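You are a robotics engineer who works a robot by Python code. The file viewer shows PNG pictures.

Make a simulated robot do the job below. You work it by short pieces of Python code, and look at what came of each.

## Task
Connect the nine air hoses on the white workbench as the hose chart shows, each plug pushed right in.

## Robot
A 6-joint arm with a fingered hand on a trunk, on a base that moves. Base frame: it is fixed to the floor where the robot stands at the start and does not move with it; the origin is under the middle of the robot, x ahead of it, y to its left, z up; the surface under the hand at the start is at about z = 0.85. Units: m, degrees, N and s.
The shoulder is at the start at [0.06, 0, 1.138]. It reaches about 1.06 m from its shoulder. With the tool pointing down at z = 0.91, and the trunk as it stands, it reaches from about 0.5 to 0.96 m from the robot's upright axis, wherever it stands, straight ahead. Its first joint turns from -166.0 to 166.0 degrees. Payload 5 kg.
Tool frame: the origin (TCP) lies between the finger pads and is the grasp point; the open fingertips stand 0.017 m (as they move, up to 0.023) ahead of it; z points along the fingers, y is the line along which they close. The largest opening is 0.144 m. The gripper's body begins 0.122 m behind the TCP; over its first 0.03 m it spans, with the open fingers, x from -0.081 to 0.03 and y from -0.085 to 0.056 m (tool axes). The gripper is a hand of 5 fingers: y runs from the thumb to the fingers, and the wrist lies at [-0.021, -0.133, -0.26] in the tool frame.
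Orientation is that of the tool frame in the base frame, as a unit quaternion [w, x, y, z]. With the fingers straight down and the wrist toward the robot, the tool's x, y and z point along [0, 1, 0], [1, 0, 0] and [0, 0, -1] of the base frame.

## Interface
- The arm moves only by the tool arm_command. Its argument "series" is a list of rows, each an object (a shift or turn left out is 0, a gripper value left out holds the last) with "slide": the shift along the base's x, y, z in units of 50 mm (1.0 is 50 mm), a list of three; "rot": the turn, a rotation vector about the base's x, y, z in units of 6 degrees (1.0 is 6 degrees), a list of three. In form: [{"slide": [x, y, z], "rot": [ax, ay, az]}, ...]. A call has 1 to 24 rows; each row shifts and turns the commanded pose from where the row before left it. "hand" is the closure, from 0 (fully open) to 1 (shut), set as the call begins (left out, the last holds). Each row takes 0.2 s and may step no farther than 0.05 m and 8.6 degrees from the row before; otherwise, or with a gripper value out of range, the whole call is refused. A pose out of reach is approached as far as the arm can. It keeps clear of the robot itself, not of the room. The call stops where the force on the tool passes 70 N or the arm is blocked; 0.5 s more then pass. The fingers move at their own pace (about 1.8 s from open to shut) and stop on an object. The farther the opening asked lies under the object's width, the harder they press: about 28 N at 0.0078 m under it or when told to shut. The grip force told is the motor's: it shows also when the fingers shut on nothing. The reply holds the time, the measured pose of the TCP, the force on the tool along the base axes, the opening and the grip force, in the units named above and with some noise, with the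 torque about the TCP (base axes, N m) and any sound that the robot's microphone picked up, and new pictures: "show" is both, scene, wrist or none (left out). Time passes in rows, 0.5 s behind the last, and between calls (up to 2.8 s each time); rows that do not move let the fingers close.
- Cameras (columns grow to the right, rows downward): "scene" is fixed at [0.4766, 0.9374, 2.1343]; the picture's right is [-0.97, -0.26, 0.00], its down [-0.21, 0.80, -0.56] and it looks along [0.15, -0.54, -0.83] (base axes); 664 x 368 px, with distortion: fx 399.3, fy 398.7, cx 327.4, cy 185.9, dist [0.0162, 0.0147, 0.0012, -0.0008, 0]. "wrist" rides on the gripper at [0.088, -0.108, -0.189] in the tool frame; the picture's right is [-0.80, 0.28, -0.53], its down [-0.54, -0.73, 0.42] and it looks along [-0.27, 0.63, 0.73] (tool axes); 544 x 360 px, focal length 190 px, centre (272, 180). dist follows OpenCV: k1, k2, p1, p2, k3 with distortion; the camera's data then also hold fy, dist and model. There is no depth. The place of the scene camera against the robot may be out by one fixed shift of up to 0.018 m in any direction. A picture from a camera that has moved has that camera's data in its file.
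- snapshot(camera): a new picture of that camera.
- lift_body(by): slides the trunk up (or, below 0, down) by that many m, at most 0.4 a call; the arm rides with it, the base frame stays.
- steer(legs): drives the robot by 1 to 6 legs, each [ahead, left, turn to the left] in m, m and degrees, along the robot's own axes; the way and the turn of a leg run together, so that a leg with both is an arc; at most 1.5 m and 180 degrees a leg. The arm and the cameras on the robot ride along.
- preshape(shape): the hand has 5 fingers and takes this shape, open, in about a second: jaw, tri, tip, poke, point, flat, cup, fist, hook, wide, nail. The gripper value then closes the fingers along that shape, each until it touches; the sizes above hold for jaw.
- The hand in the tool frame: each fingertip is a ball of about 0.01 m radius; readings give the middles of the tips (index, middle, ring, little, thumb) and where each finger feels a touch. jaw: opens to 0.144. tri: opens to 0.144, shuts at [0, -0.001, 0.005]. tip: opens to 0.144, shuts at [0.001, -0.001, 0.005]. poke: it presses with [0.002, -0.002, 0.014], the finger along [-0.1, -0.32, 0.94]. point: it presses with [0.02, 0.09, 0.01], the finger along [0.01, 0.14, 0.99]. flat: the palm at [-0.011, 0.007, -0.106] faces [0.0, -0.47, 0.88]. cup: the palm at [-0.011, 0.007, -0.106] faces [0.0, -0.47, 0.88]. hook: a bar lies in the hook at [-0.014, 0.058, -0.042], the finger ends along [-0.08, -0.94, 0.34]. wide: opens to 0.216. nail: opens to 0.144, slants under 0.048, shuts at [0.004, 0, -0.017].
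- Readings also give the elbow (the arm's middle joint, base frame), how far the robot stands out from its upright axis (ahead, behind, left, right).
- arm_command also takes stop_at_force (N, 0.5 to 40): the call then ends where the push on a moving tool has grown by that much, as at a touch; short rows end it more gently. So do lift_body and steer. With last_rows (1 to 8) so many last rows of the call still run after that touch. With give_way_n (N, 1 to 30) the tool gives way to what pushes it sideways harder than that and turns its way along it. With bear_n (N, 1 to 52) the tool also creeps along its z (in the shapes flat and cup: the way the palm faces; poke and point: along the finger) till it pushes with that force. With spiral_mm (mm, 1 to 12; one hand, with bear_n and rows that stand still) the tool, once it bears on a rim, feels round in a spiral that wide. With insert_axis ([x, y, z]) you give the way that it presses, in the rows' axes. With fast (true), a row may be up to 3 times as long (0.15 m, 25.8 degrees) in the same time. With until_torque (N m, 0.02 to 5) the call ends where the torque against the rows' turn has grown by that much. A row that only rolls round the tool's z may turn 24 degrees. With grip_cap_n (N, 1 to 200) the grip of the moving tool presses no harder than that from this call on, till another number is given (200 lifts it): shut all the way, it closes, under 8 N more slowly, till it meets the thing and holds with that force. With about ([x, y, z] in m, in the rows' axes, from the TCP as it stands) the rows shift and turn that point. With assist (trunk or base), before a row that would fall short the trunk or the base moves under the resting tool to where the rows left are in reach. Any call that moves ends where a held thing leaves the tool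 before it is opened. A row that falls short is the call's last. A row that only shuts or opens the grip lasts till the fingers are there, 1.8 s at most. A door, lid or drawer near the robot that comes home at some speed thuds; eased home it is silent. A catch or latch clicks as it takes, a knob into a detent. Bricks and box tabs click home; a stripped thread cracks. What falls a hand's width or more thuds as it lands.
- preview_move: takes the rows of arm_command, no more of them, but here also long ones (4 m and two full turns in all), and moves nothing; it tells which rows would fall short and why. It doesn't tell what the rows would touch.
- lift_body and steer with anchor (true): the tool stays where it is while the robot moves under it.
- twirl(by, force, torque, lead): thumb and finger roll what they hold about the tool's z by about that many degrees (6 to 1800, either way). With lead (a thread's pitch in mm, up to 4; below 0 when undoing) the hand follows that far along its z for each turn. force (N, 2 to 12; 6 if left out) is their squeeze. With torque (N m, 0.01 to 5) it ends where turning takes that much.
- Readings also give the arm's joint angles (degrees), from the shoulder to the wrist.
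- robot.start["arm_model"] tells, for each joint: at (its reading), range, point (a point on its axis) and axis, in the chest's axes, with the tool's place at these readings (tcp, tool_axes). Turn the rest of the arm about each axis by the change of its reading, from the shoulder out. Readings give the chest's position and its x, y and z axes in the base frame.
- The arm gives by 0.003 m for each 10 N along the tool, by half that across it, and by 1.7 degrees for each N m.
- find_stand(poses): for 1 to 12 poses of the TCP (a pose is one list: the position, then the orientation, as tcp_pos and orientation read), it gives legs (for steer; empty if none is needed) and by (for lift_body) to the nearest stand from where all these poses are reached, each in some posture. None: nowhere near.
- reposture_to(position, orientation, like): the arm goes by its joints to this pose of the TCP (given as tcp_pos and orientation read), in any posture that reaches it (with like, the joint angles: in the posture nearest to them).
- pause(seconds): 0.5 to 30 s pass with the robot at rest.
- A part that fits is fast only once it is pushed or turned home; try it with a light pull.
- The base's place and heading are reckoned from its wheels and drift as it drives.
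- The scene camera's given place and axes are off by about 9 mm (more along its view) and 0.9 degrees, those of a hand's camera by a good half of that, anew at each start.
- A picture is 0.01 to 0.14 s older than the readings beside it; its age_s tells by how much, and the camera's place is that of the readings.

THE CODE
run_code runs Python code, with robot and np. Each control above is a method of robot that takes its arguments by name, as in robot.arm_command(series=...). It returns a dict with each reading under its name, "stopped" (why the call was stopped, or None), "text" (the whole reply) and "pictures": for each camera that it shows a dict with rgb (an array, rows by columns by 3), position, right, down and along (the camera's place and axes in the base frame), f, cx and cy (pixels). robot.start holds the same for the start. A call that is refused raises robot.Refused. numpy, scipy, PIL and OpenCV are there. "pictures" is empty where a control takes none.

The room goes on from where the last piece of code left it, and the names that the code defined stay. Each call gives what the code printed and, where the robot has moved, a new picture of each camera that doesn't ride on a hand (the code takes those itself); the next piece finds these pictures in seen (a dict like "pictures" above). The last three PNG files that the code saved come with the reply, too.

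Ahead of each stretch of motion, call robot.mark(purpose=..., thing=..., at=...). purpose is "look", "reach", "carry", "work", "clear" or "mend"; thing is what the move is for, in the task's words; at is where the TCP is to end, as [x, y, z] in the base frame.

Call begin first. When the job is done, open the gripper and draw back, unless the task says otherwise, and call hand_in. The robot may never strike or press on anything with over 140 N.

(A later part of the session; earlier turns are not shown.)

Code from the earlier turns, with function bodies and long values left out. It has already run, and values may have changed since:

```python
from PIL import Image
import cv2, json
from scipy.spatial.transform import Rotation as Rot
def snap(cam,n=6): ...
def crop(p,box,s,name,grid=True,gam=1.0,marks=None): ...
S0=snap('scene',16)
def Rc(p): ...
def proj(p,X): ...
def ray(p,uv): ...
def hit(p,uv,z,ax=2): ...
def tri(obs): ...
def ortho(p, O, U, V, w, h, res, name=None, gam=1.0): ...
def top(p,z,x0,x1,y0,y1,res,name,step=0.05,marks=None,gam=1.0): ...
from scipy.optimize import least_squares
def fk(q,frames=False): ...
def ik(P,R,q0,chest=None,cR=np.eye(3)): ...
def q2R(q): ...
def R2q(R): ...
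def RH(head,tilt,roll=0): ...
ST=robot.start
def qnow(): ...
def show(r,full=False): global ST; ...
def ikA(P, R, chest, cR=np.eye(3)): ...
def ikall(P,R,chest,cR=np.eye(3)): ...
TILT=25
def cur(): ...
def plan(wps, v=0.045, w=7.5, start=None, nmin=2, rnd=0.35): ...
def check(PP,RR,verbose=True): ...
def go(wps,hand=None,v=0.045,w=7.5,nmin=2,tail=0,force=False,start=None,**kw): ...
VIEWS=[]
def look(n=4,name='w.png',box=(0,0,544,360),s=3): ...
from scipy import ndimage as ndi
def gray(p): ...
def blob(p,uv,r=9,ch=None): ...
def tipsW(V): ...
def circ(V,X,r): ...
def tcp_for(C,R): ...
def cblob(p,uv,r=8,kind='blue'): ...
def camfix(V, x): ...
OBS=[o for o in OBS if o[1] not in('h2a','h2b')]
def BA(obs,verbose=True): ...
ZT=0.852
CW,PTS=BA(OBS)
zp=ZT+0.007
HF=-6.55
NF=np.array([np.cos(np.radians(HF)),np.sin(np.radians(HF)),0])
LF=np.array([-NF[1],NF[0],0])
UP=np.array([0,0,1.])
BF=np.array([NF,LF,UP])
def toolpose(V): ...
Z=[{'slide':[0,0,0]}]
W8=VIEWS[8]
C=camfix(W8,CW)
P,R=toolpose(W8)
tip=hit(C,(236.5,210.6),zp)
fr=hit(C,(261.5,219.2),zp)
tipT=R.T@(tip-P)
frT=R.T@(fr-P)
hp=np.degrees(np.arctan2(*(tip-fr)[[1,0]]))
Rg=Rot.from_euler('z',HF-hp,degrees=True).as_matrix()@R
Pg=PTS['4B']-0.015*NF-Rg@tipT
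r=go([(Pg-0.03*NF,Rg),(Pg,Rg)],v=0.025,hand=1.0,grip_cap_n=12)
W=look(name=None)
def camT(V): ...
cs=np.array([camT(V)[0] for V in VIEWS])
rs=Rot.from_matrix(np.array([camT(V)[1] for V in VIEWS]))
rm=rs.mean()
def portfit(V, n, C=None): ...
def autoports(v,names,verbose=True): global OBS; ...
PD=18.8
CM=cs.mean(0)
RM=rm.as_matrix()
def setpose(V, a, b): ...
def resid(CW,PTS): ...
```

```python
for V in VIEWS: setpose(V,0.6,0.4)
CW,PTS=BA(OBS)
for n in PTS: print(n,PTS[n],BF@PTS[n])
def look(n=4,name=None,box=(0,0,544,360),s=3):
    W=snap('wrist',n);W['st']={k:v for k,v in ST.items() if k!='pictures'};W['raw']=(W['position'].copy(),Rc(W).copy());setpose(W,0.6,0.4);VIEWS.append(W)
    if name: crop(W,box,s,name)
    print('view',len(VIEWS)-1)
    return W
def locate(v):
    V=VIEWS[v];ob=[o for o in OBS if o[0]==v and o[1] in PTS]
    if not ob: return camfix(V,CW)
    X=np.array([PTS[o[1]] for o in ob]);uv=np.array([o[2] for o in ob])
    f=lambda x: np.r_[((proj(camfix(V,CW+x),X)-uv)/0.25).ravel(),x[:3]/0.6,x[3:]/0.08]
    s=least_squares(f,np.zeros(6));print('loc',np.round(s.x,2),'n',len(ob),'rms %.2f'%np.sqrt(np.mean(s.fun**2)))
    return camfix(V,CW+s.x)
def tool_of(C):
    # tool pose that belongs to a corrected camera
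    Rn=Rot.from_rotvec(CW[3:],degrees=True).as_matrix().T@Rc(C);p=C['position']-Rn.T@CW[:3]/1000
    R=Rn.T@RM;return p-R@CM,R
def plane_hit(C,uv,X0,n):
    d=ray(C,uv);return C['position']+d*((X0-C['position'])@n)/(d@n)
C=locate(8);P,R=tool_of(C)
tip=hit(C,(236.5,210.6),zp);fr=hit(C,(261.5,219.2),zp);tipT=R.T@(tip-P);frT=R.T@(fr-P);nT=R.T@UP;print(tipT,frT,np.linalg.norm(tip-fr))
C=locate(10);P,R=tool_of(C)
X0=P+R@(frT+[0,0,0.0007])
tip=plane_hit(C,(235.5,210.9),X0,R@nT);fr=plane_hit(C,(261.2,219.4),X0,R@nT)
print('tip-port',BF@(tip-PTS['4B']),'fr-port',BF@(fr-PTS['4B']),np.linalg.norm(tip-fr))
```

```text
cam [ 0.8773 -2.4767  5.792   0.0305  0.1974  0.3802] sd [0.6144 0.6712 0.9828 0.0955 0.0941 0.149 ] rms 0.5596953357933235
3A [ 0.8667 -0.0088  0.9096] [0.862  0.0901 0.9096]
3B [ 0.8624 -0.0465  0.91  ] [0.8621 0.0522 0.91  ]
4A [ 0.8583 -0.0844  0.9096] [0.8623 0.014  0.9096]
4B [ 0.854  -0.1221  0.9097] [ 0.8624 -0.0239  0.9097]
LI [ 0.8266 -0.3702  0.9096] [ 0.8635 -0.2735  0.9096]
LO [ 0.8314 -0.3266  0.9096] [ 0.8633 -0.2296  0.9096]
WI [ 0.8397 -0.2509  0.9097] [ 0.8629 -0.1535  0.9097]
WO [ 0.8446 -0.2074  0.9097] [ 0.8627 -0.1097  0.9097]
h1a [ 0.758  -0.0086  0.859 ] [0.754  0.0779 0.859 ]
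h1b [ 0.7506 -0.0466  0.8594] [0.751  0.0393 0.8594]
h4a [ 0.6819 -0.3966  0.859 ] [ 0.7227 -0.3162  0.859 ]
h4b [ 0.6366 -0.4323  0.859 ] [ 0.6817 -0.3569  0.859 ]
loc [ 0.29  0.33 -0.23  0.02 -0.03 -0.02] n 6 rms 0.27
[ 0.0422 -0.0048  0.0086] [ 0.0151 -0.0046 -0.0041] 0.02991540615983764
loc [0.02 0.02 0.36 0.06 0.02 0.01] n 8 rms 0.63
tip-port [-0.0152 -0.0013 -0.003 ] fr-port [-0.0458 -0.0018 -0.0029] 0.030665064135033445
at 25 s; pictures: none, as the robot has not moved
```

```python
def strip(V,a,b,ext=(8,42),hw=12,s=12,gam=0.6):
    a=np.array(a,float);b=np.array(b,float);u=(b-a)/np.linalg.norm(b-a);w=np.array([-u[1],u[0]])
    L=np.linalg.norm(b-a);t=np.arange(-ext[0],L+ext[1],1/s);k=np.arange(-hw,hw,1/s)
    T,K=np.meshgrid(t,k);X=a[0]+T*u[0]+K*w[0];Y=a[1]+T*u[1]+K*w[1]
    im=cv2.remap(V['rgb'].astype(np.float32),X.astype(np.float32),Y.astype(np.float32),cv2.INTER_LANCZOS4)
    im=(255*(np.clip(im,0,255)/255)**gam).astype(np.uint8)
    for q in range(0,int(L+ext[1]),5):
        x=int((q+ext[0])*s);cv2.line(im,(x,0),(x,12),(255,255,0),1);cv2.putText(im,str(q),(x+2,22),0,0.4,(255,255,0),1)
    for x in range(0,im.shape[1],24): cv2.line(im,(x,hw*s),(x+3,hw*s),(255,0,255),1)
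    return im
ims=[strip(VIEWS[v],(236.5,210.6),(261.5,219.2)) for v in (8,9,10)]
Image.fromarray(np.vstack(ims)).save('a.png')
```

```text
at 25 s; pictures: a.png
```

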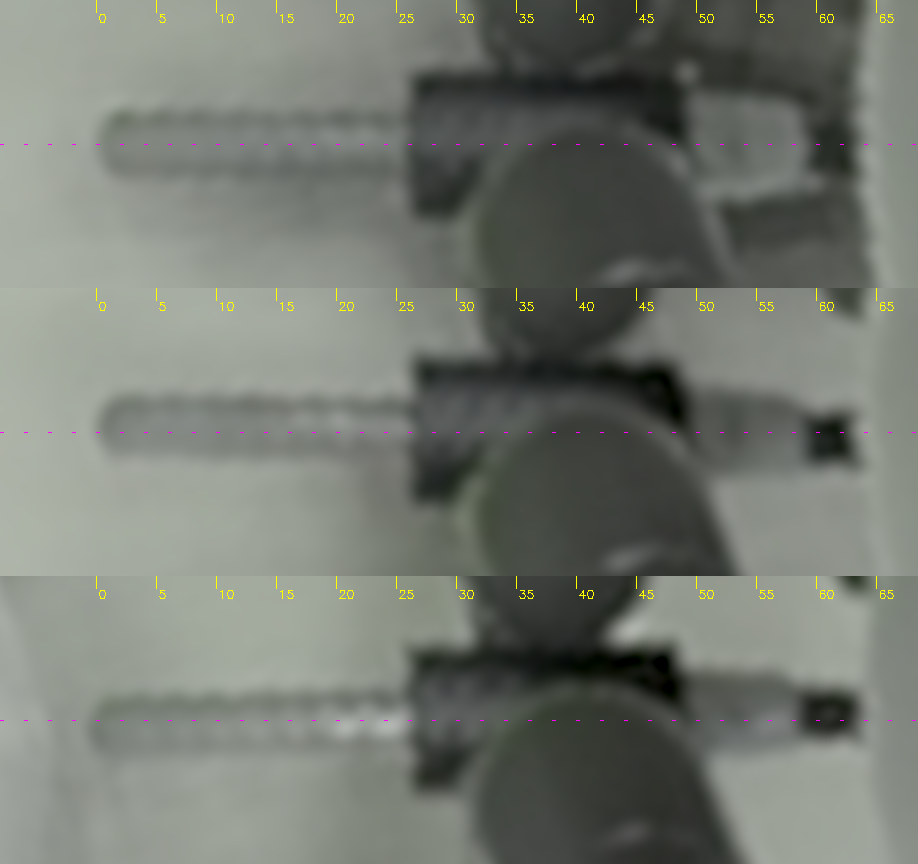

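```python
HF=-6.3
NF=np.array([np.cos(np.radians(HF)),np.sin(np.radians(HF)),0]);LF=np.array([-NF[1],NF[0],0]);BF=np.array([NF,LF,UP])
def rel(d,n=1,**kw):
    # d in mm, face frame (ahead,left,up)
    v=BF.T@np.array(d,float)/1000
    return show(robot.arm_command(series=[{'slide':[float(x) for x in v/n/0.05]}]*n,**kw))
robot.mark(purpose='work',thing='black hose plug into VALVES 4B',at=[0.84,-0.126,0.90])
r=rel([11,1.3,2.7],2)
r=rel([14,0,0],7,stop_at_force=3)
W=look();crop(W,(200,170,315,260),9,'b.png',gam=0.7);print(r['fingertips'])
```

```text
t 25.9 tcp [0.8075, -0.1207, 0.9023] F [-0.3, -0.2, 0.3] T [0.03, -0.01, -0.03] w 0.0037 gf 11.8 stop None {'touch': [[0.0001, 0.0046, -0.0075], None, None, None, [0.0014, -0.0086, -0.0078]]}
t 27.8 tcp [0.8218, -0.123, 0.903] F [-2.0, 0.1, -0.2] T [-0.01, 0.0, -0.05] w 0.0027 gf 12.2 stop None {'touch': [[0.0017, 0.0038, -0.009], None, None, None, [0.0001, -0.0087, -0.0084]]}
view 11
[[0.0045, 0.0111, -0.015], [-0.0128, -0.0032, -0.0826], [-0.0348, -0.0061, -0.0927], [-0.0532, -0.008, -0.1], [0.0025, -0.0176, -0.0167]]
at 28 s; pictures: scene, b.png
```

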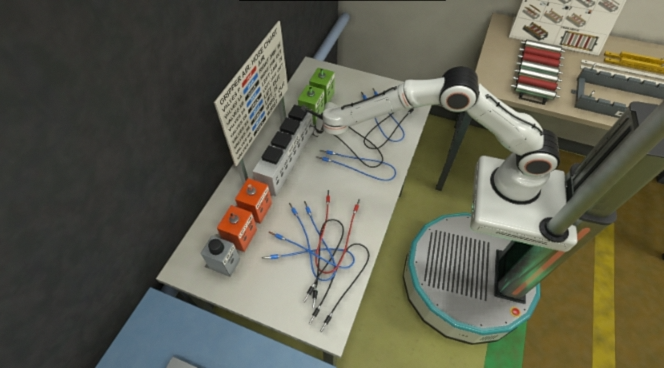

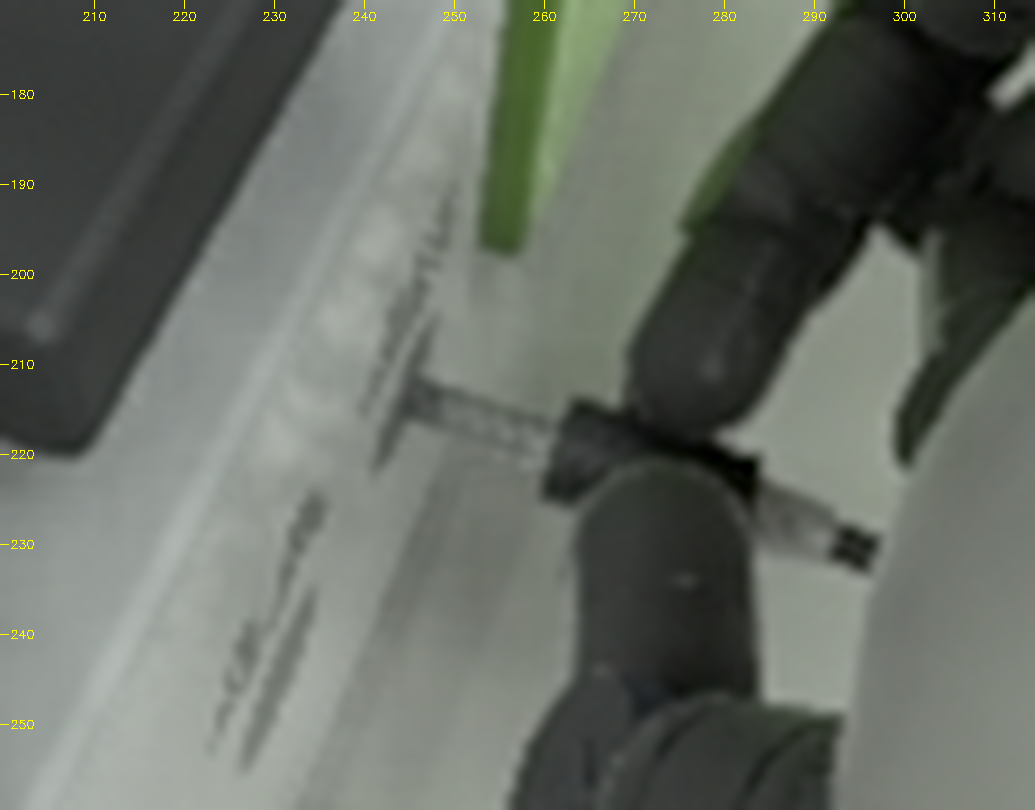

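```python
r=rel([22,0,0],9,stop_at_force=10)
print(r['text'])
W=look();crop(W,(215,175,315,275),9,'b.png',gam=0.7)
```

```text
t 30.0 tcp [0.8407, -0.1233, 0.9025] F [-8.3, 0.5, -0.7] T [-0.01, -0.02, 0.02] w 0.0036 gf 12.3 stop None {'touch': [[0.0016, 0.0035, -0.0083], None, None, None, [0.0004, -0.0097, -0.0072]]}
t: 30.0
tcp_pos: [0.8407, -0.1233, 0.9025]
orientation: [0.012, 0.975, -0.059, 0.216]
wrist_force: [-8.3, 0.5, -0.7]
torque: [-0.01, -0.02, 0.02]
gripper_width: 0.0036
finger_force: 12.3
shape: nail
fingertips: [[0.0045, 0.0111, -0.015], [-0.0128, -0.0032, -0.0826], [-0.0349, -0.0059, -0.093], [-0.0532, -0.008, -0.1], [0.0013, -0.0168, -0.0172]]
touch: [[0.0016, 0.0035, -0.0083], -, -, -, [0.0004, -0.0097, -0.0072]]
joint angles: [-1.9, 52.3, 0.0, 71.1, -70.5, 62.2, 123.1]
elbow: [0.365, 0.0062, 1.3242]
joints allow a turn about the tool's z of: [50.0, -70.0]
trunk travel left (down, up): [-0.547, 0.043]
robot x, y, heading: [-0.0032, -0.0034, 0.0]
stands out: [0.864, 0.319, 0.319, 0.319]
chest position: [0.0017, 0.0018, 1.138]
chest axes: [[1.0, 0.0001, -0.0013], [-0.0001, 1.0, -0.0004], [0.0013, 0.0004, 1.0]]
view 12
at 30 s; pictures: scene, b.png
```

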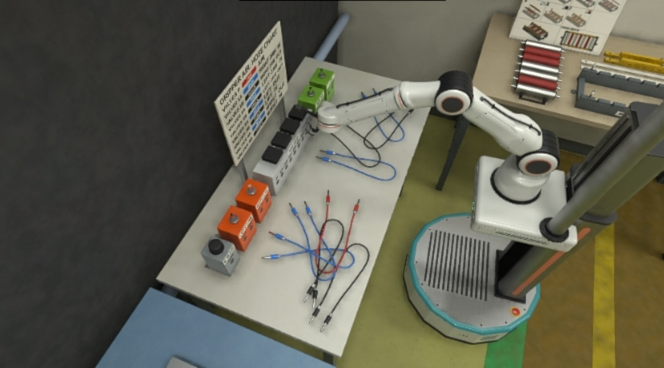

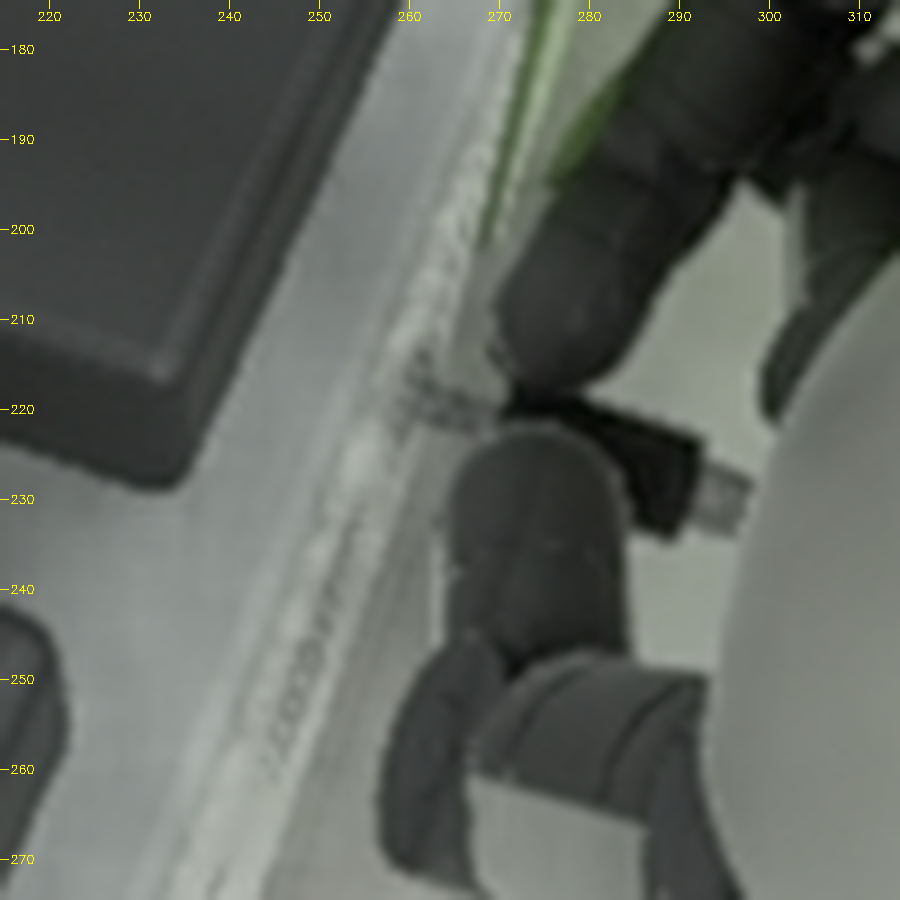

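```python
r=show(robot.arm_command(series=[{'slide':list(-0.001*NF/0.05)},{'slide':list(-0.007*NF/0.05)},{'slide':list(-0.008*NF/0.05)}],hand=0.91))
print(r['fingertips'])
W=look();a=crop(W,(215,185,315,265),7,None,gam=0.7)
r=show(robot.arm_command(series=Z*3,hand=1.0,grip_cap_n=28));print(r['fingertips'])
W=look();b=crop(W,(215,185,315,265),7,None,gam=0.7)
Image.fromarray(np.hstack([a,b])).save('a.png')
```

```text
t 31.0 tcp [0.8273, -0.1212, 0.9037] F [-0.3, 0.0, 0.3] T [0.03, 0.07, 0.0] w 0.0125 gf 0.0 stop None {}
[[0.0042, 0.0173, -0.0146], [-0.0122, -0.0038, -0.0812], [-0.0355, -0.007, -0.0904], [-0.053, -0.0087, -0.1], [0.0021, -0.02, -0.0177]]
view 13
t 32.5 tcp [0.8264, -0.1216, 0.901] F [-4.3, 0.3, -0.5] T [0.04, -0.02, -0.06] w 0.0043 gf 27.6 stop None {'mean force': [-1.83, 0.07, 0.13], 'touch': [[0.0021, 0.0063, -0.0063], None, None, None, [0.0016, -0.0087, -0.0073]]}
[[0.0064, 0.0131, -0.0148], [-0.0122, -0.0047, -0.0803], [-0.034, -0.0095, -0.0897], [-0.0519, -0.0091, -0.0974], [0.0043, -0.0158, -0.0163]]
view 14
at 32 s; pictures: scene, a.png
```

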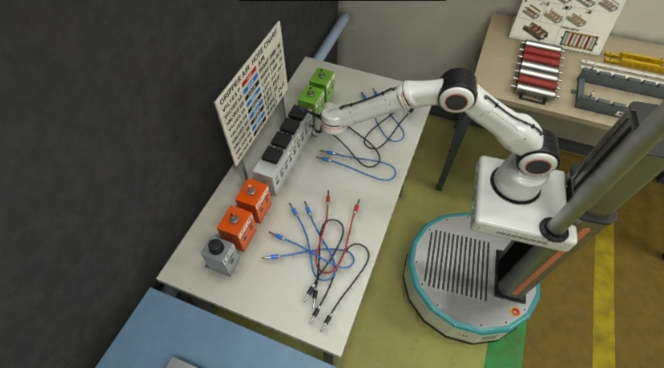

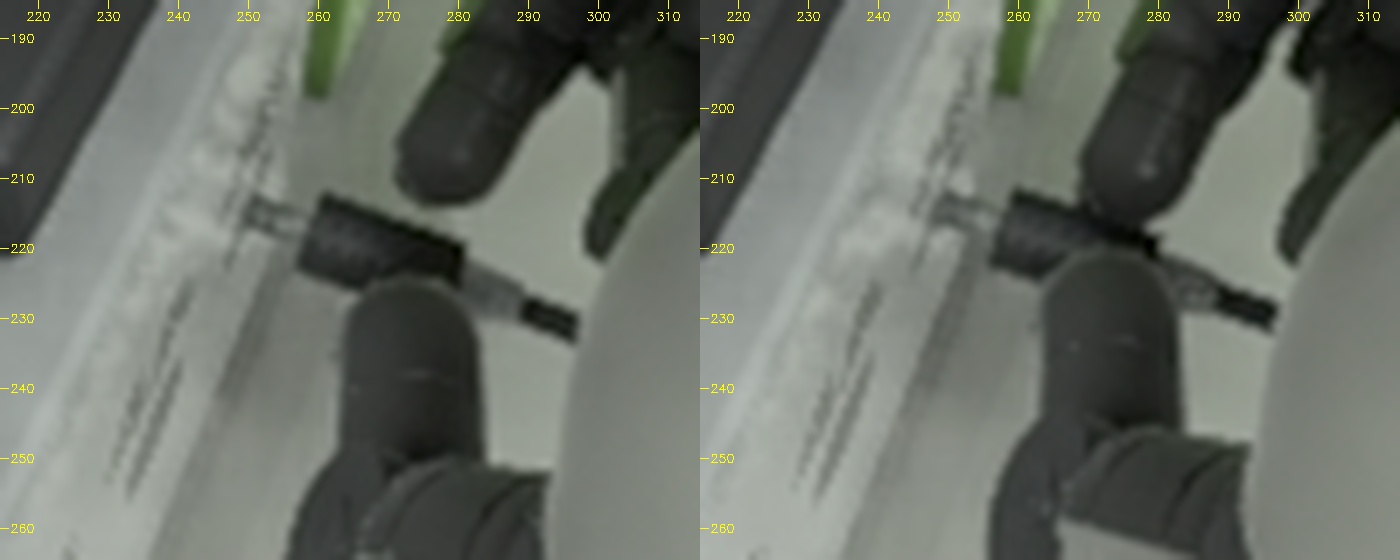

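```python
r=rel([12,0,0],6,stop_at_force=18)
print(r['text'])
W=look();crop(W,(215,185,315,265),9,'b.png',gam=0.7)
```

```text
t 34.1 tcp [0.8371, -0.1229, 0.9013] F [-10.2, 2.1, -0.7] T [0.01, -0.05, 0.0] w 0.0043 gf 27.7 stop None {'touch': [[-0.0004, 0.0057, -0.0063], None, None, None, [-0.0016, -0.0082, -0.0081]]}
t: 34.1
tcp_pos: [0.8371, -0.1229, 0.9013]
orientation: [0.012, 0.975, -0.06, 0.215]
wrist_force: [-10.2, 2.1, -0.7]
torque: [0.01, -0.05, 0.0]
gripper_width: 0.0043
finger_force: 27.7
shape: nail
fingertips: [[0.0071, 0.0127, -0.0154], [-0.0129, -0.0026, -0.0834], [-0.0351, -0.0056, -0.0934], [-0.0523, -0.0071, -0.1015], [0.0009, -0.0162, -0.0168]]
touch: [[-0.0004, 0.0057, -0.0063], -, -, -, [-0.0016, -0.0082, -0.0081]]
joint angles: [-2.1, 51.6, 0.0, 72.4, -70.7, 61.9, 123.8]
elbow: [0.3599, 0.0073, 1.3282]
joints allow a turn about the tool's z of: [50.0, -70.0]
trunk travel left (down, up): [-0.547, 0.043]
robot x, y, heading: [-0.0032, -0.0034, 0.0]
stands out: [0.86, 0.319, 0.319, 0.319]
chest position: [0.0015, 0.002, 1.138]
chest axes: [[1.0, 0.0001, -0.0011], [-0.0001, 1.0, -0.0005], [0.0011, 0.0005, 1.0]]
view 15
at 34 s; pictures: scene, b.png
```

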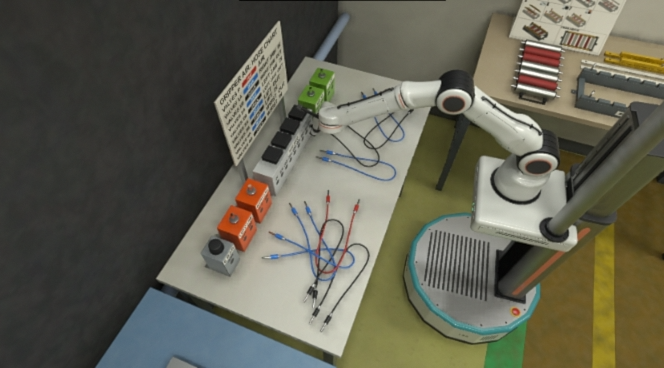

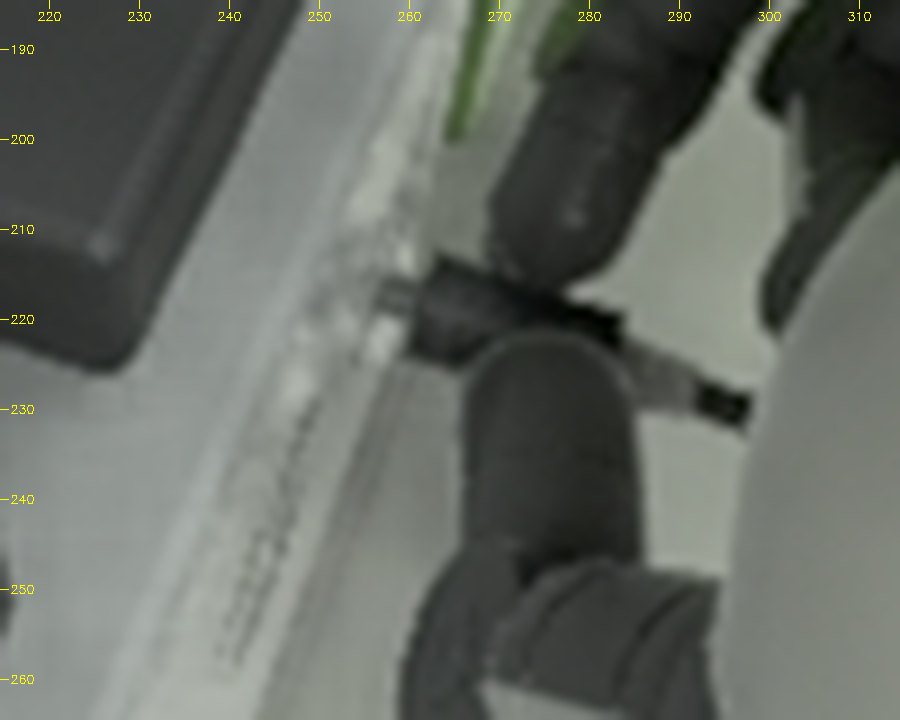

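```python
r=rel([9,0,0],5,stop_at_force=12)
print(r['text'])
W=look();crop(W,(215,185,315,265),9,'b.png',gam=0.7)
```

```text
t 35.5 tcp [0.8439, -0.1237, 0.9013] F [-16.2, 4.8, 0.6] T [-0.01, -0.11, 0.02] w 0.0039 gf 28.0 stop None {'touch': [[0.0001, 0.0056, -0.0074], None, None, None, [0.0008, -0.0072, -0.0077]], 'heard': 'snap'}
t: 35.5
tcp_pos: [0.8439, -0.1237, 0.9013]
orientation: [0.012, 0.975, -0.06, 0.215]
wrist_force: [-16.2, 4.8, 0.6]
torque: [-0.01, -0.11, 0.02]
gripper_width: 0.0039
finger_force: 28.0
shape: nail
fingertips: [[0.0055, 0.0123, -0.0154], [-0.0129, -0.0026, -0.0834], [-0.0351, -0.0056, -0.0934], [-0.0523, -0.0071, -0.1015], [0.0027, -0.0163, -0.0166]]
touch: [[0.0001, 0.0056, -0.0074], -, -, -, [0.0008, -0.0072, -0.0077]]
joint angles: [-2.0, 53.0, 0.0, 70.1, -70.3, 62.5, 122.6]
elbow: [0.3666, 0.0109, 1.3188]
joints allow a turn about the tool's z of: [40.0, -70.0]
trunk travel left (down, up): [-0.547, 0.043]
robot x, y, heading: [-0.0034, -0.0034, 0.0]
stands out: [0.867, 0.319, 0.319, 0.319]
chest position: [0.0004, 0.0003, 1.1378]
chest axes: [[1.0, 0.0, -0.0006], [0.0, 1.0, -0.0006], [0.0006, 0.0006, 1.0]]
heard: snap
view 16
at 36 s; pictures: scene, b.png
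```

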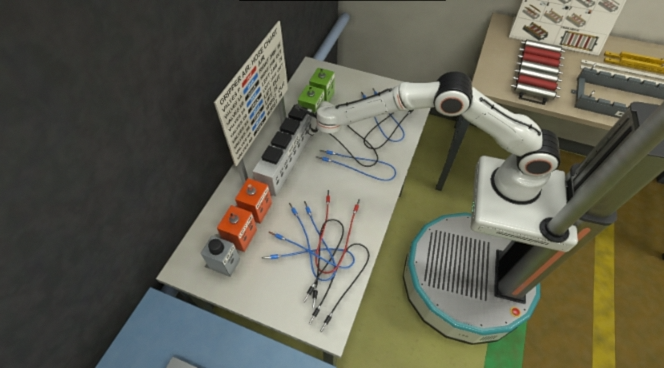

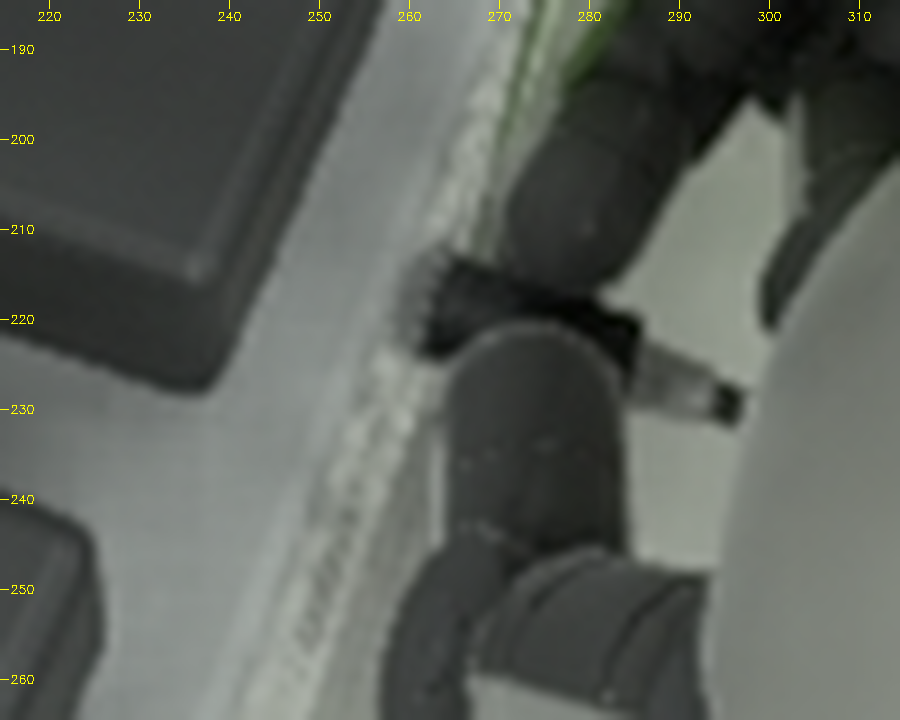

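```python
r=rel([-7,0,0],3)
W=look();crop(W,(215,185,315,265),6,'b.png',gam=0.7)
S=snap('scene',8);top(S,0.88,0.38,0.9,-0.55,0.1,0.0008,'a.png')
```

```text
t 36.6 tcp [0.8434, -0.1237, 0.9015] F [1.8, 0.2, 0.2] T [-0.01, 0.0, 0.05] w 0.0034 gf 27.9 stop None {'touch': [[0.0011, 0.0048, -0.0082], None, None, None, [0.0011, -0.0096, -0.0085]]}
view 17
at 37 s; pictures: scene, b.png, a.png
```

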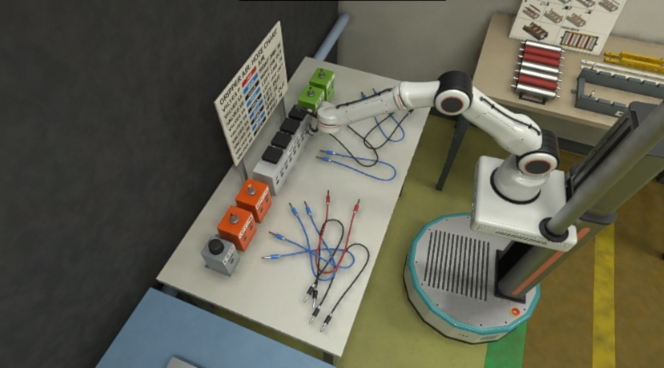

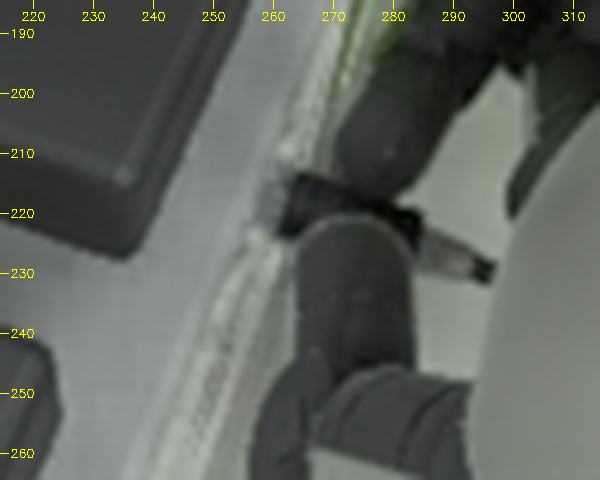

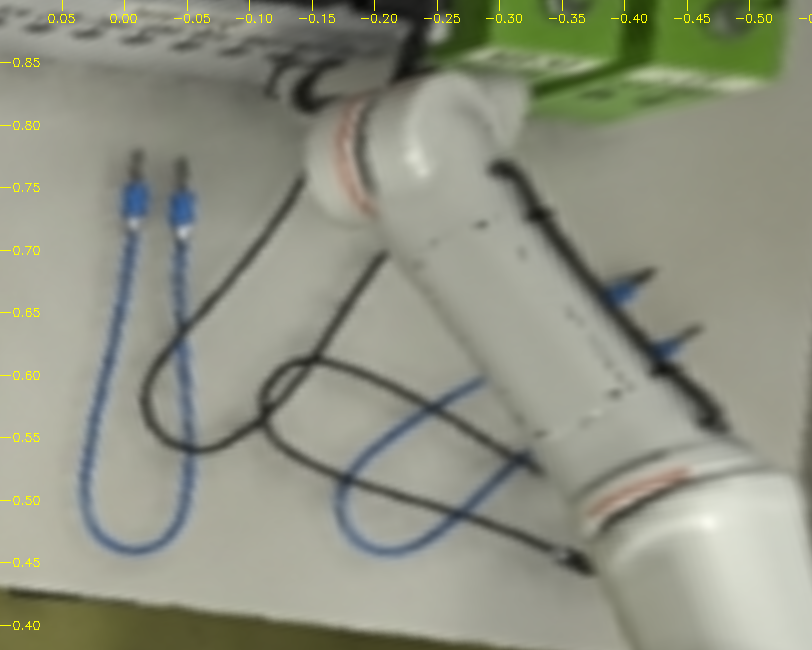

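```python
r=rel([-2,0,0],1)
W=look(name='a.png',s=2)
```

```text
t 37.0 tcp [0.8419, -0.1223, 0.902] F [6.0, -0.8, 0.2] T [0.01, 0.08, 0.08] w 0.0031 gf 27.5 stop None {'touch': [[0.0026, 0.0038, -0.0089], None, None, None, [0.0022, -0.0089, -0.0072]]}
view 18
at 37 s; pictures: scene, a.png
```

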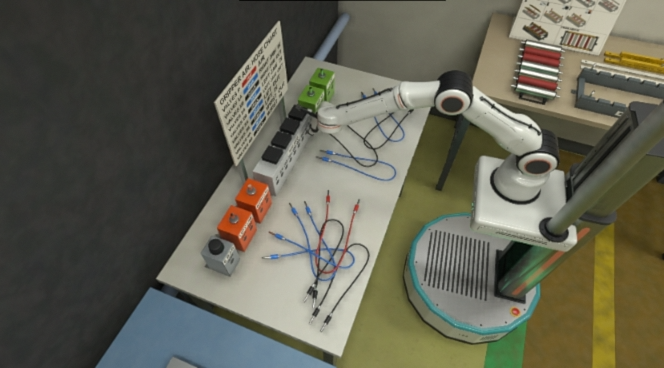

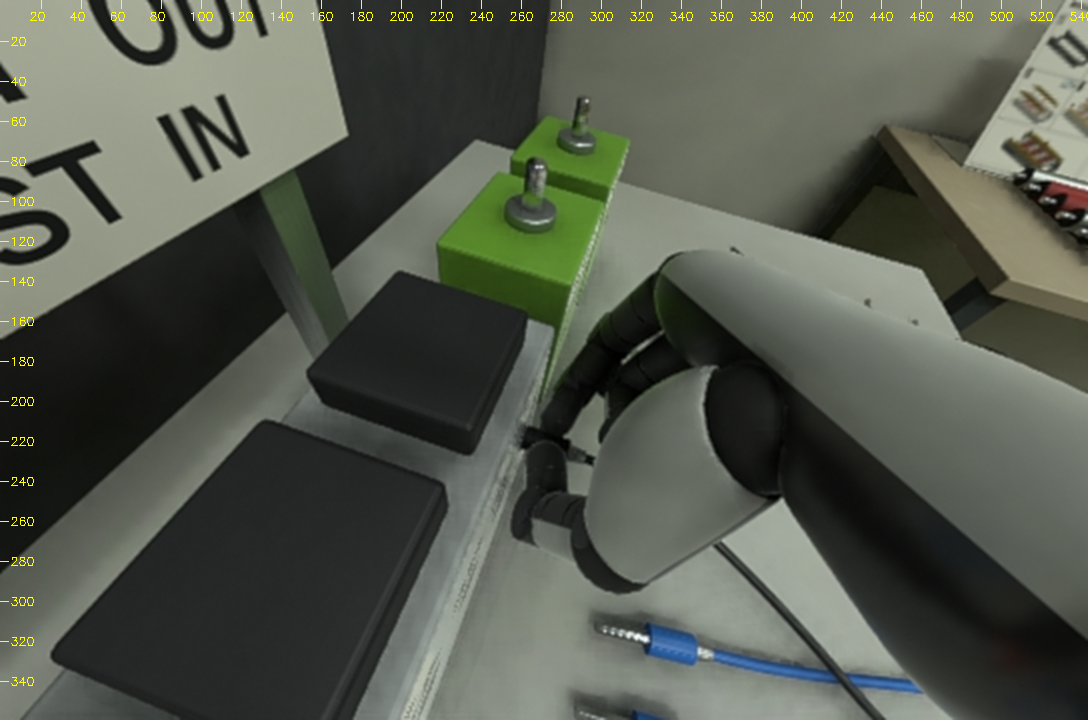

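```python
# scene camera correction from the points known so far
SO=[('h1a',(324.8,158.5)),('h1b',(329,152.2)),('h4a',(364.2,96.5)),('h4b',(375.7,93.3))]
SO=[(n,cblob(S0,uv,6,'blue')) for n,uv in SO]+[('4B',(309.5,125)),('WO',(317.7,111.3)),('LO',(328.4,92.2)),('3A',(293.9,151.3))]
SX=np.array([PTS[n] for n,_ in SO]);SU=np.array([u for _,u in SO])
extra=[((327.5,198.5),(104.7,102.3)),((356,207.2),(61.5,120.5)),((293.4,210.5),(105.7,68.3)),((307.3,209.5),(98.2,78.8)),((278.3,236),(73,39.7)),((273.8,256.2),(40.3,19.8))]
C0=locate(0)
SX=np.r_[SX,[hit(C0,w,zp) for s,w in extra]];SU=np.r_[SU,[s for s,w in extra]]
s=least_squares(lambda x:np.r_[((proj(camfix(S0,x),SX)-SU)/0.4).ravel(),x[:3]/13,x[3:]/0.7],np.zeros(6));CS=s.x;print(CS,np.round(s.fun[:-6]*0.4,1))
def scene(n=8): return camfix(snap('scene',n),CS)
def tcpG(G,h,dz):
    # tool pose for a pinch over point G of a plug (G: 15 mm behind the body's front), nails dz over the bench
    R=RH(h,TILT);P=tcp_for([G[0],G[1],0],R);P[2]=ZT+dz;return P,R
P,R=cur()
robot.mark(purpose='reach',thing='black hose, second plug',at=[0.745,-0.235,0.852])
Ph,Rh=tcpG([0.735,-0.228],-30,0.05)
r=go([(P+[0,0,0.001],R),(P-0.012*NF+[0,0,0.03],R),(Ph*0.5+P*0.5+[0,0,0.035],RH(-18,TILT)),(Ph,Rh)],hand=0.8,v=0.03,grip_cap_n=5)
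W=look();crop(W,(120,120,330,300),5,'b.png',gam=0.7)
```

```text
loc [ 0.09  0.12  0.04  0.02 -0.01  0.06] n 11 rms 0.40
[31.1836 14.18    6.4773 -0.2486  1.6781 -0.476 ] [-0.6  0.5 -0.5  0.3 -0.4 -0.2 -0.3 -0.5 -0.4  0.9 -0.6  0.5 -0.7  1.1  3.7 -5.4 -0.3  0.5 -0.8  0.7  0.3  0.8  0.6  0.5  0.4  0.  -0.5  0.2]
ik ok True rows 8 end [  5.  47.  81. -72.  72. 134.] maxstep 3.5
t 39.1 tcp [0.7336, -0.2315, 0.9053] F [-0.4, 0.6, 0.2] T [-0.01, 0.01, -0.01] w 0.0296 gf 0.0 stop None {}
view 19
at 39 s; pictures: scene, b.png
```

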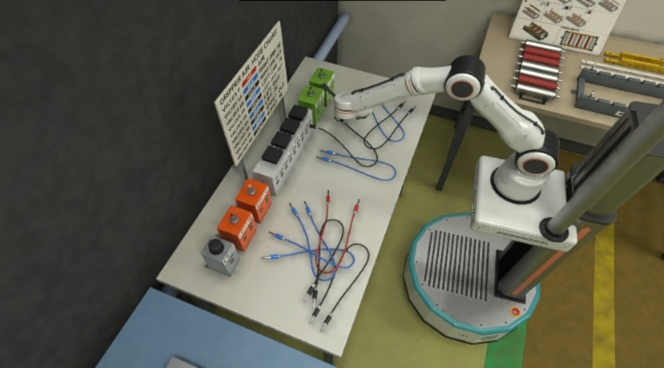

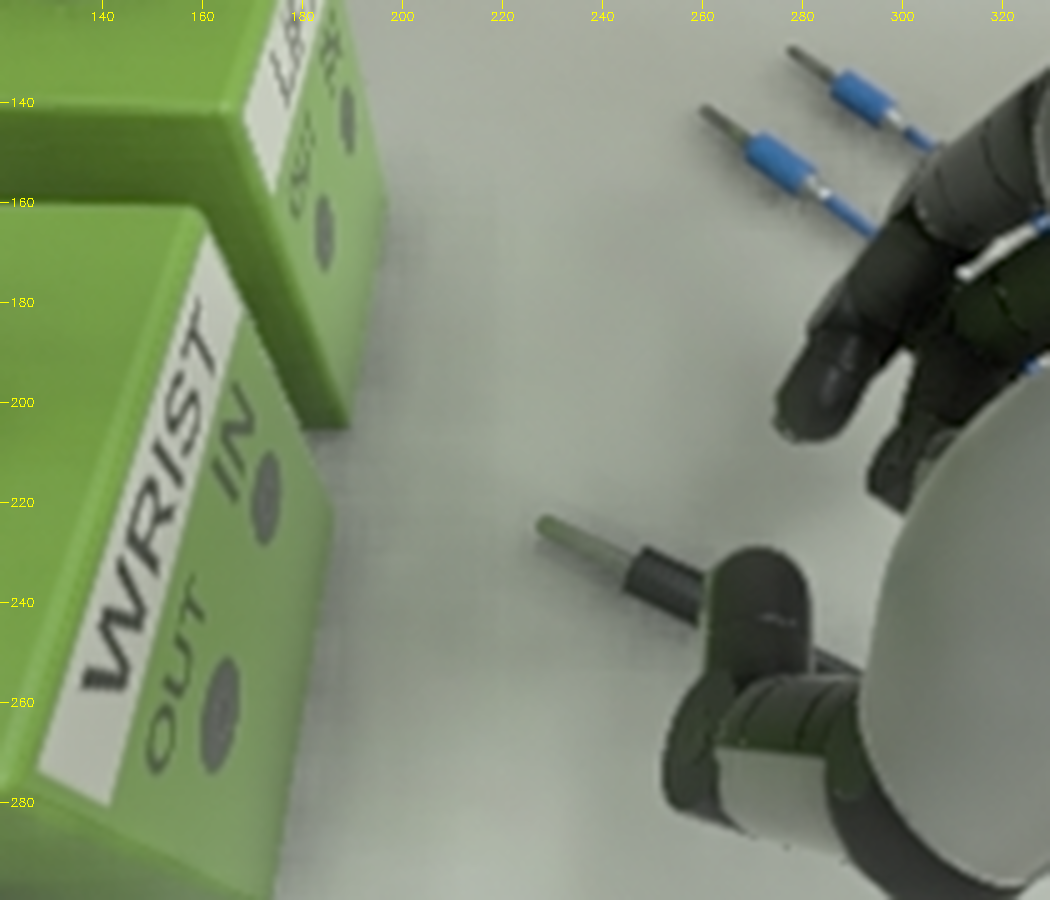

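```python
k=[i for i in range(len(SX)) if i!=7];SX=SX[k];SU=SU[k]
s=least_squares(lambda x:np.r_[((proj(camfix(S0,x),SX)-SU)/0.4).ravel(),x[:3]/13,x[3:]/0.7],np.zeros(6));CS=s.x;print(CS,np.abs(s.fun[:-6]*0.4).max())
RIGHT=['3A','3B','4A','4B','WO','WI','LO','LI'];FULL={'4B'}
def hd(d): return float(np.degrees(np.arctan2(d[1],d[0])))
def dirh(h): return np.array([np.cos(np.radians(h)),np.sin(np.radians(h)),0])
def loc(v=-1,skip=()):
    v%=len(VIEWS);autoports(v,[n for n in PTS if n[0] not in 'hx' and n not in FULL and n not in skip],False);return locate(v)
def onbench(tipuv,fruv,C=None,z=None):
    C=C or loc();z=z or zp
    tip=hit(C,tipuv,z);fr=hit(C,fruv,z);h=hd(tip-fr);print('tip',tip,'front',fr,'len %.1f'%(1000*np.linalg.norm(tip-fr)),'heading %.1f'%h)
    return fr,h
def goc(wps,C=None,**kw):
    # like go, but starting from the pose that the located camera gives
    return go(wps,start=tool_of(C) if C is not None else None,**kw)
CT=np.array([0.003,-0.002,-0.0165])
def down(fr,h,C,back=0.0195,dz=0.0,hand=None):
    G=fr-back*dirh(h);P,R=tcpG(G,h,0.005+dz);P0,R0=tool_of(C)
    wps=[(P,R)]
    if np.linalg.norm((P-P0)[:2])>0.006 or Rot.from_matrix(R@R0.T).magnitude()>0.1: wps=[(P+[0,0,0.018],R),(P,R)]
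    r=goc(wps,C,v=0.025,hand=hand)
    if r['stopped']: return r
    return rel([0,0,-9],3,stop_at_force=3)
def pinch():
    r=show(robot.arm_command(series=Z*4,hand=1.0,grip_cap_n=5,bear_n=3,insert_axis=[0,0,-1]));return r
def gripview(name='b.png',box=(222,185,305,255),s=9):
    W=look();crop(W,box,s,name,gam=0.65);return W
C=loc();fr,h=onbench((226.7,223.6),(246.4,233.3),C)
down(fr,h,C);pinch();W=gripview()
```

```text
[ 0.1885 14.3056 12.7917 -0.2178  0.5628  0.2698] 0.8502284028575104
loc [-0.16 -0.04 -0.3  -0.01  0.02 -0.  ] n 3 rms 0.26
tip [ 0.7845 -0.2611  0.859 ] front [ 0.7599 -0.2428  0.859 ] len 30.6 heading -36.6
ik ok True rows 4 end [  4.  56.  72. -71.  77. 136.] maxstep 5.1
t 40.3 tcp [0.7489, -0.2356, 0.8568] F [0.1, 0.2, 0.0] T [0.0, -0.02, -0.03] w 0.0296 gf 0.0 stop None {}
t 41.3 tcp [0.7479, -0.2354, 0.8465] F [0.6, 1.3, -0.3] T [0.0, 0.02, 0.01] w 0.0296 gf 0.0 stop None {}
t 43.8 tcp [0.7498, -0.2347, 0.845] F [0.7, 0.6, 4.4] T [0.01, -0.01, 0.01] w 0.0086 gf 5.5 stop None {'mean force': [-0.51, 0.14, 2.85], 'touch': [[0.0037, 0.0045, -0.0134], None, None, None, [0.0023, -0.0094, -0.0152]]}
view 20
at 44 s; pictures: scene, b.png
```

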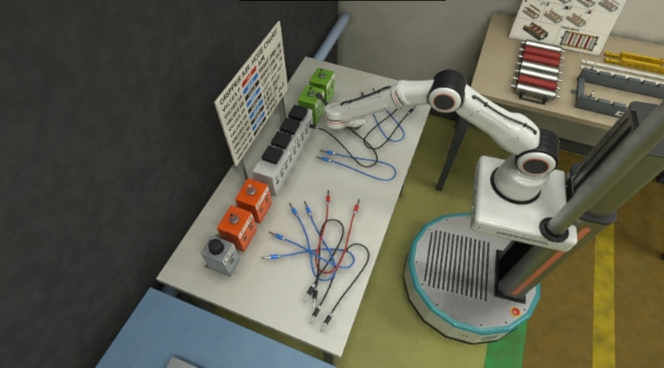

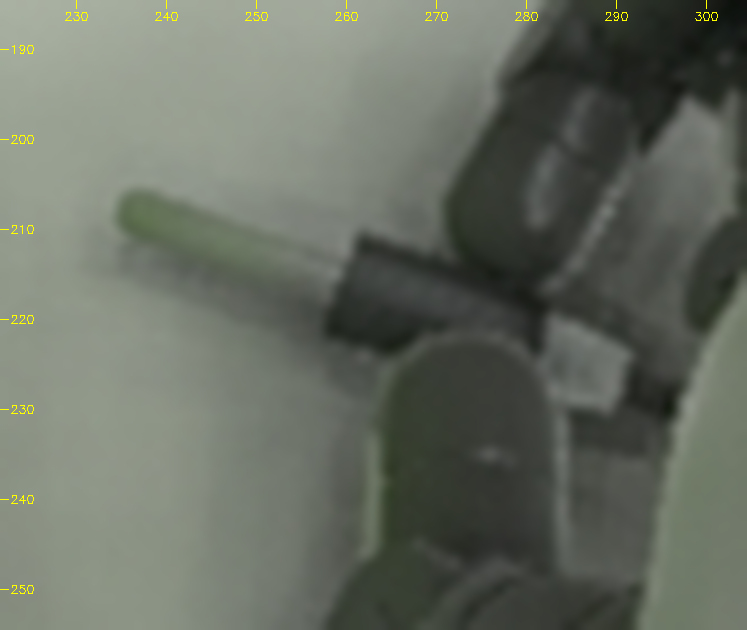

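```python
HOLD={}
def inhand(tipuv,fruv,z=None,v=-1):
    C=loc(v);P,R=tool_of(C);z=z or zp
    tip=hit(C,tipuv,z);fr=hit(C,fruv,z)
    HOLD.update(tip=R.T@(tip-P),fr=R.T@(fr-P),n=R.T@UP,uv=np.array([tipuv,fruv]),R=R,h=hd(tip-fr),C=C)
    print('tipT',HOLD['tip'],'frT',HOLD['fr'],'len %.1f'%(1000*np.linalg.norm(tip-fr)),'head %.1f'%HOLD['h'])
def prepose(port,gap=0.015):
    Rg=Rot.from_euler('z',HF-HOLD['h'],degrees=True).as_matrix()@HOLD['R']
    return PTS[port]-gap*NF-Rg@HOLD['tip'],Rg
def carry(port,label,via=(),lift=0.03,gap=0.015,v=0.03):
    Pg,Rg=prepose(port,gap);P,R=tool_of(HOLD['C'])
    robot.mark(purpose='carry',thing=label,at=[float(x) for x in Pg+(gap+0.03)*NF])
    wps=[(P+[0,0,0.012],R),(P+[0,0,lift],R)]+list(via)+[(Pg-0.022*NF+[0,0,0.002],Rg),(Pg,Rg)]
    r=goc(wps,HOLD['C'],v=v,hand=1.0,grip_cap_n=12)
    return preview(port)
def preview(port,box=(205,180,305,250),s=9):
    W=look();crop(W,box,s,'b.png',gam=0.7,marks=np.r_[HOLD['uv'],proj(camfix(W,CW),PTS[port])]);return W
def offs(port,tipuv,fruv,skip=()):
    C=loc(skip=skip);P,R=tool_of(C);X0=P+R@HOLD['fr'];n=R@HOLD['n']
    tip=plane_hit(C,tipuv,X0,n);fr=plane_hit(C,fruv,X0,n)
    a=BF@(tip-PTS[port])*1000;b=BF@(fr-PTS[port])*1000
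    print('tip-port',np.round(a,1),'fr-port',np.round(b,1),'len %.1f'%np.linalg.norm(a-b),'yaw %.1f'%hd(a-b));return a,b
inhand((234.4,207.6),(259.6,216.1))
W=carry('WI','black hose plug to WRIST IN')
```

```text
loc [ 0.49 -0.48  0.11 -0.03 -0.01  0.  ] n 3 rms 0.54
tipT [ 0.0464 -0.0043  0.0061] frT [ 0.0195 -0.0038 -0.0065] len 29.7 head -35.9
ik ok True rows 7 end [  9.  45.  85. -75.  49. 129.] maxstep 8.7
t 45.7 tcp [0.7789, -0.2465, 0.8939] F [-1.0, 0.2, 0.0] T [-0.03, -0.02, 0.0] w 0.0057 gf 11.6 stop None {'touch': [[0.0045, 0.004, -0.0133], None, None, None, [0.0023, -0.0088, -0.0144]]}
view 21
at 46 s; pictures: scene, b.png
```

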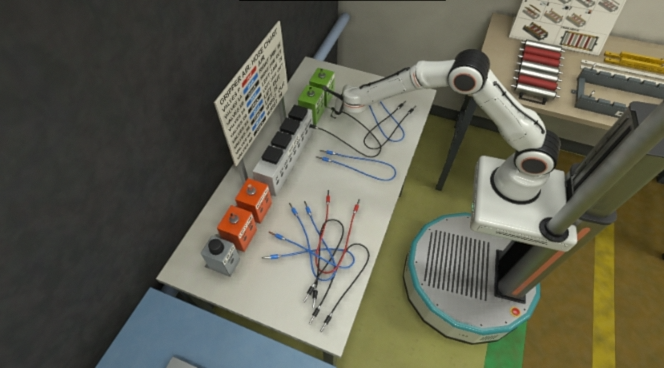

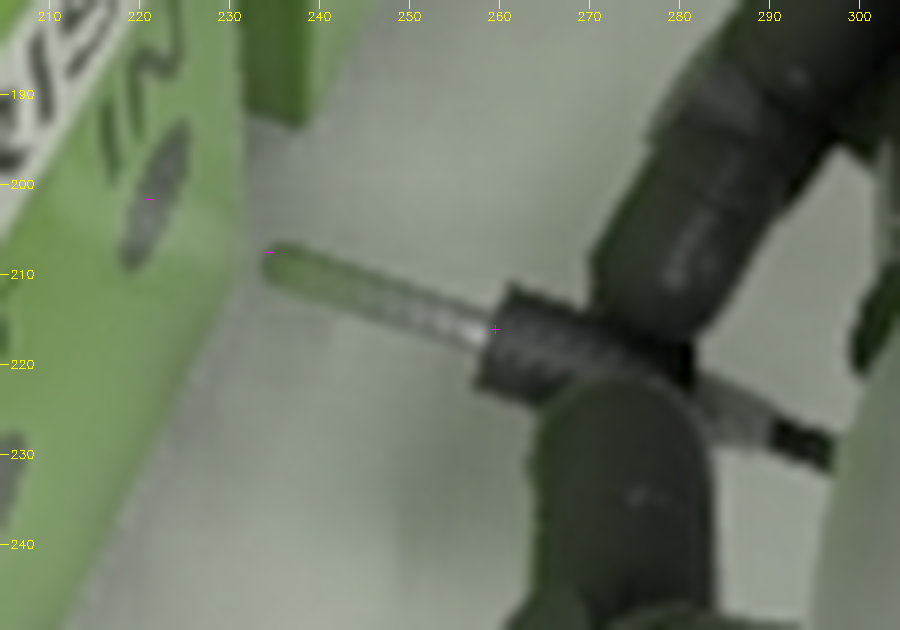

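```python
def enter(a,label):
    P,R=cur();robot.mark(purpose='work',thing=label,at=[float(x) for x in P+BF.T@np.array([30-a[0],-a[1],-a[2]])/1000])
    rel([-a[0]-4,-a[1],-a[2]],2)
    r=rel([14,0,0],5,stop_at_force=4)
    return r
def postview(box=(225,185,310,255),s=7):
    W=look();crop(W,box,s,'b.png',gam=0.7,marks=HOLD['uv']);return W
a,b=offs('WI',(233.4,208.0),(259.3,217))
r=enter(a,'black hose plug into WRIST IN');W=postview()
```

```text
loc [-0.66  0.22 -0.31  0.02  0.04 -0.01] n 1 rms 0.53
tip-port [-14.6   2.2  -1.9] fr-port [-45.2   2.4  -2.1] len 30.6 yaw -0.4
t 46.5 tcp [0.7903, -0.2528, 0.8963] F [0.8, 0.5, -0.3] T [0.02, 0.0, -0.02] w 0.0057 gf 11.9 stop None {'touch': [[0.0044, 0.0044, -0.013], None, None, None, [0.0023, -0.0095, -0.0132]]}
t 47.7 tcp [0.8035, -0.2525, 0.8969] F [-4.0, 2.4, 0.7] T [-0.04, -0.09, -0.04] w 0.0058 gf 12.1 stop None {'touch': [[0.0028, 0.004, -0.0138], None, None, None, [0.0033, -0.009, -0.0129]]}
view 22
at 48 s; pictures: scene, b.png
```

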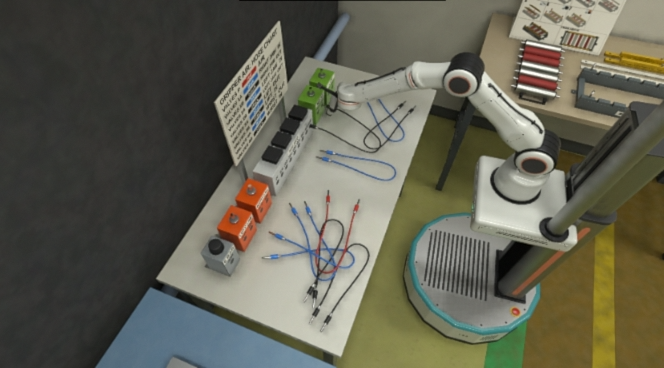

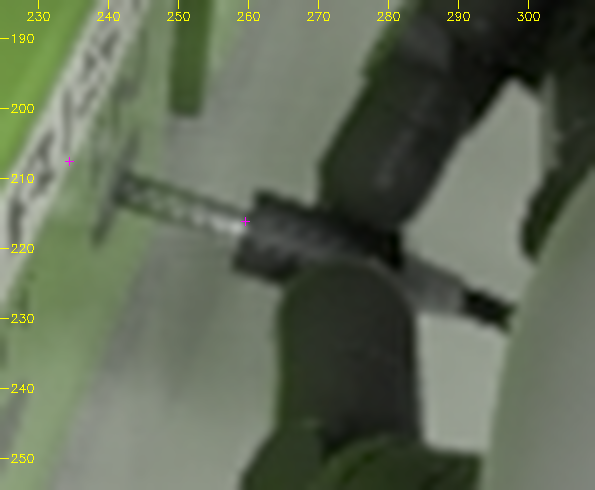

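```python
def Ff(r): return BF@np.array(r['wrist_force'])
def home(d=30,side=(0,0),stop=14):
    v0=BF.T@np.array([0.5,side[0],side[1]])/1000
    n=int(np.ceil(d/3.3));v=NF*d/1000/n
    rows=[{'slide':list(v0/0.05)},{'slide':list(NF*0.001/0.05)}]+[{'slide':list(v/0.05)}]*n
    r=show(robot.arm_command(series=rows,hand=1.0,grip_cap_n=28,stop_at_force=stop));print('F face',Ff(r));return r
r=home(29,(0.7,0.2));W=postview()
```

```text
t 49.7 tcp [0.811, -0.2527, 0.898] F [-3.1, 2.7, 2.1] T [-0.03, -0.04, 0.0] w 0.0049 gf 27.8 stop stopped in row 7: the force on the tool changed by as much as was asked; the commanded pose now lies on the row's line, as far along as the tool got {'touch': [[0.0033, 0.0039, -0.01], None, None, None, [0.003, -0.0092, -0.0108]]}
F face [-3.3776  2.3435  2.1   ]
view 23
at 50 s; pictures: scene, b.png
```

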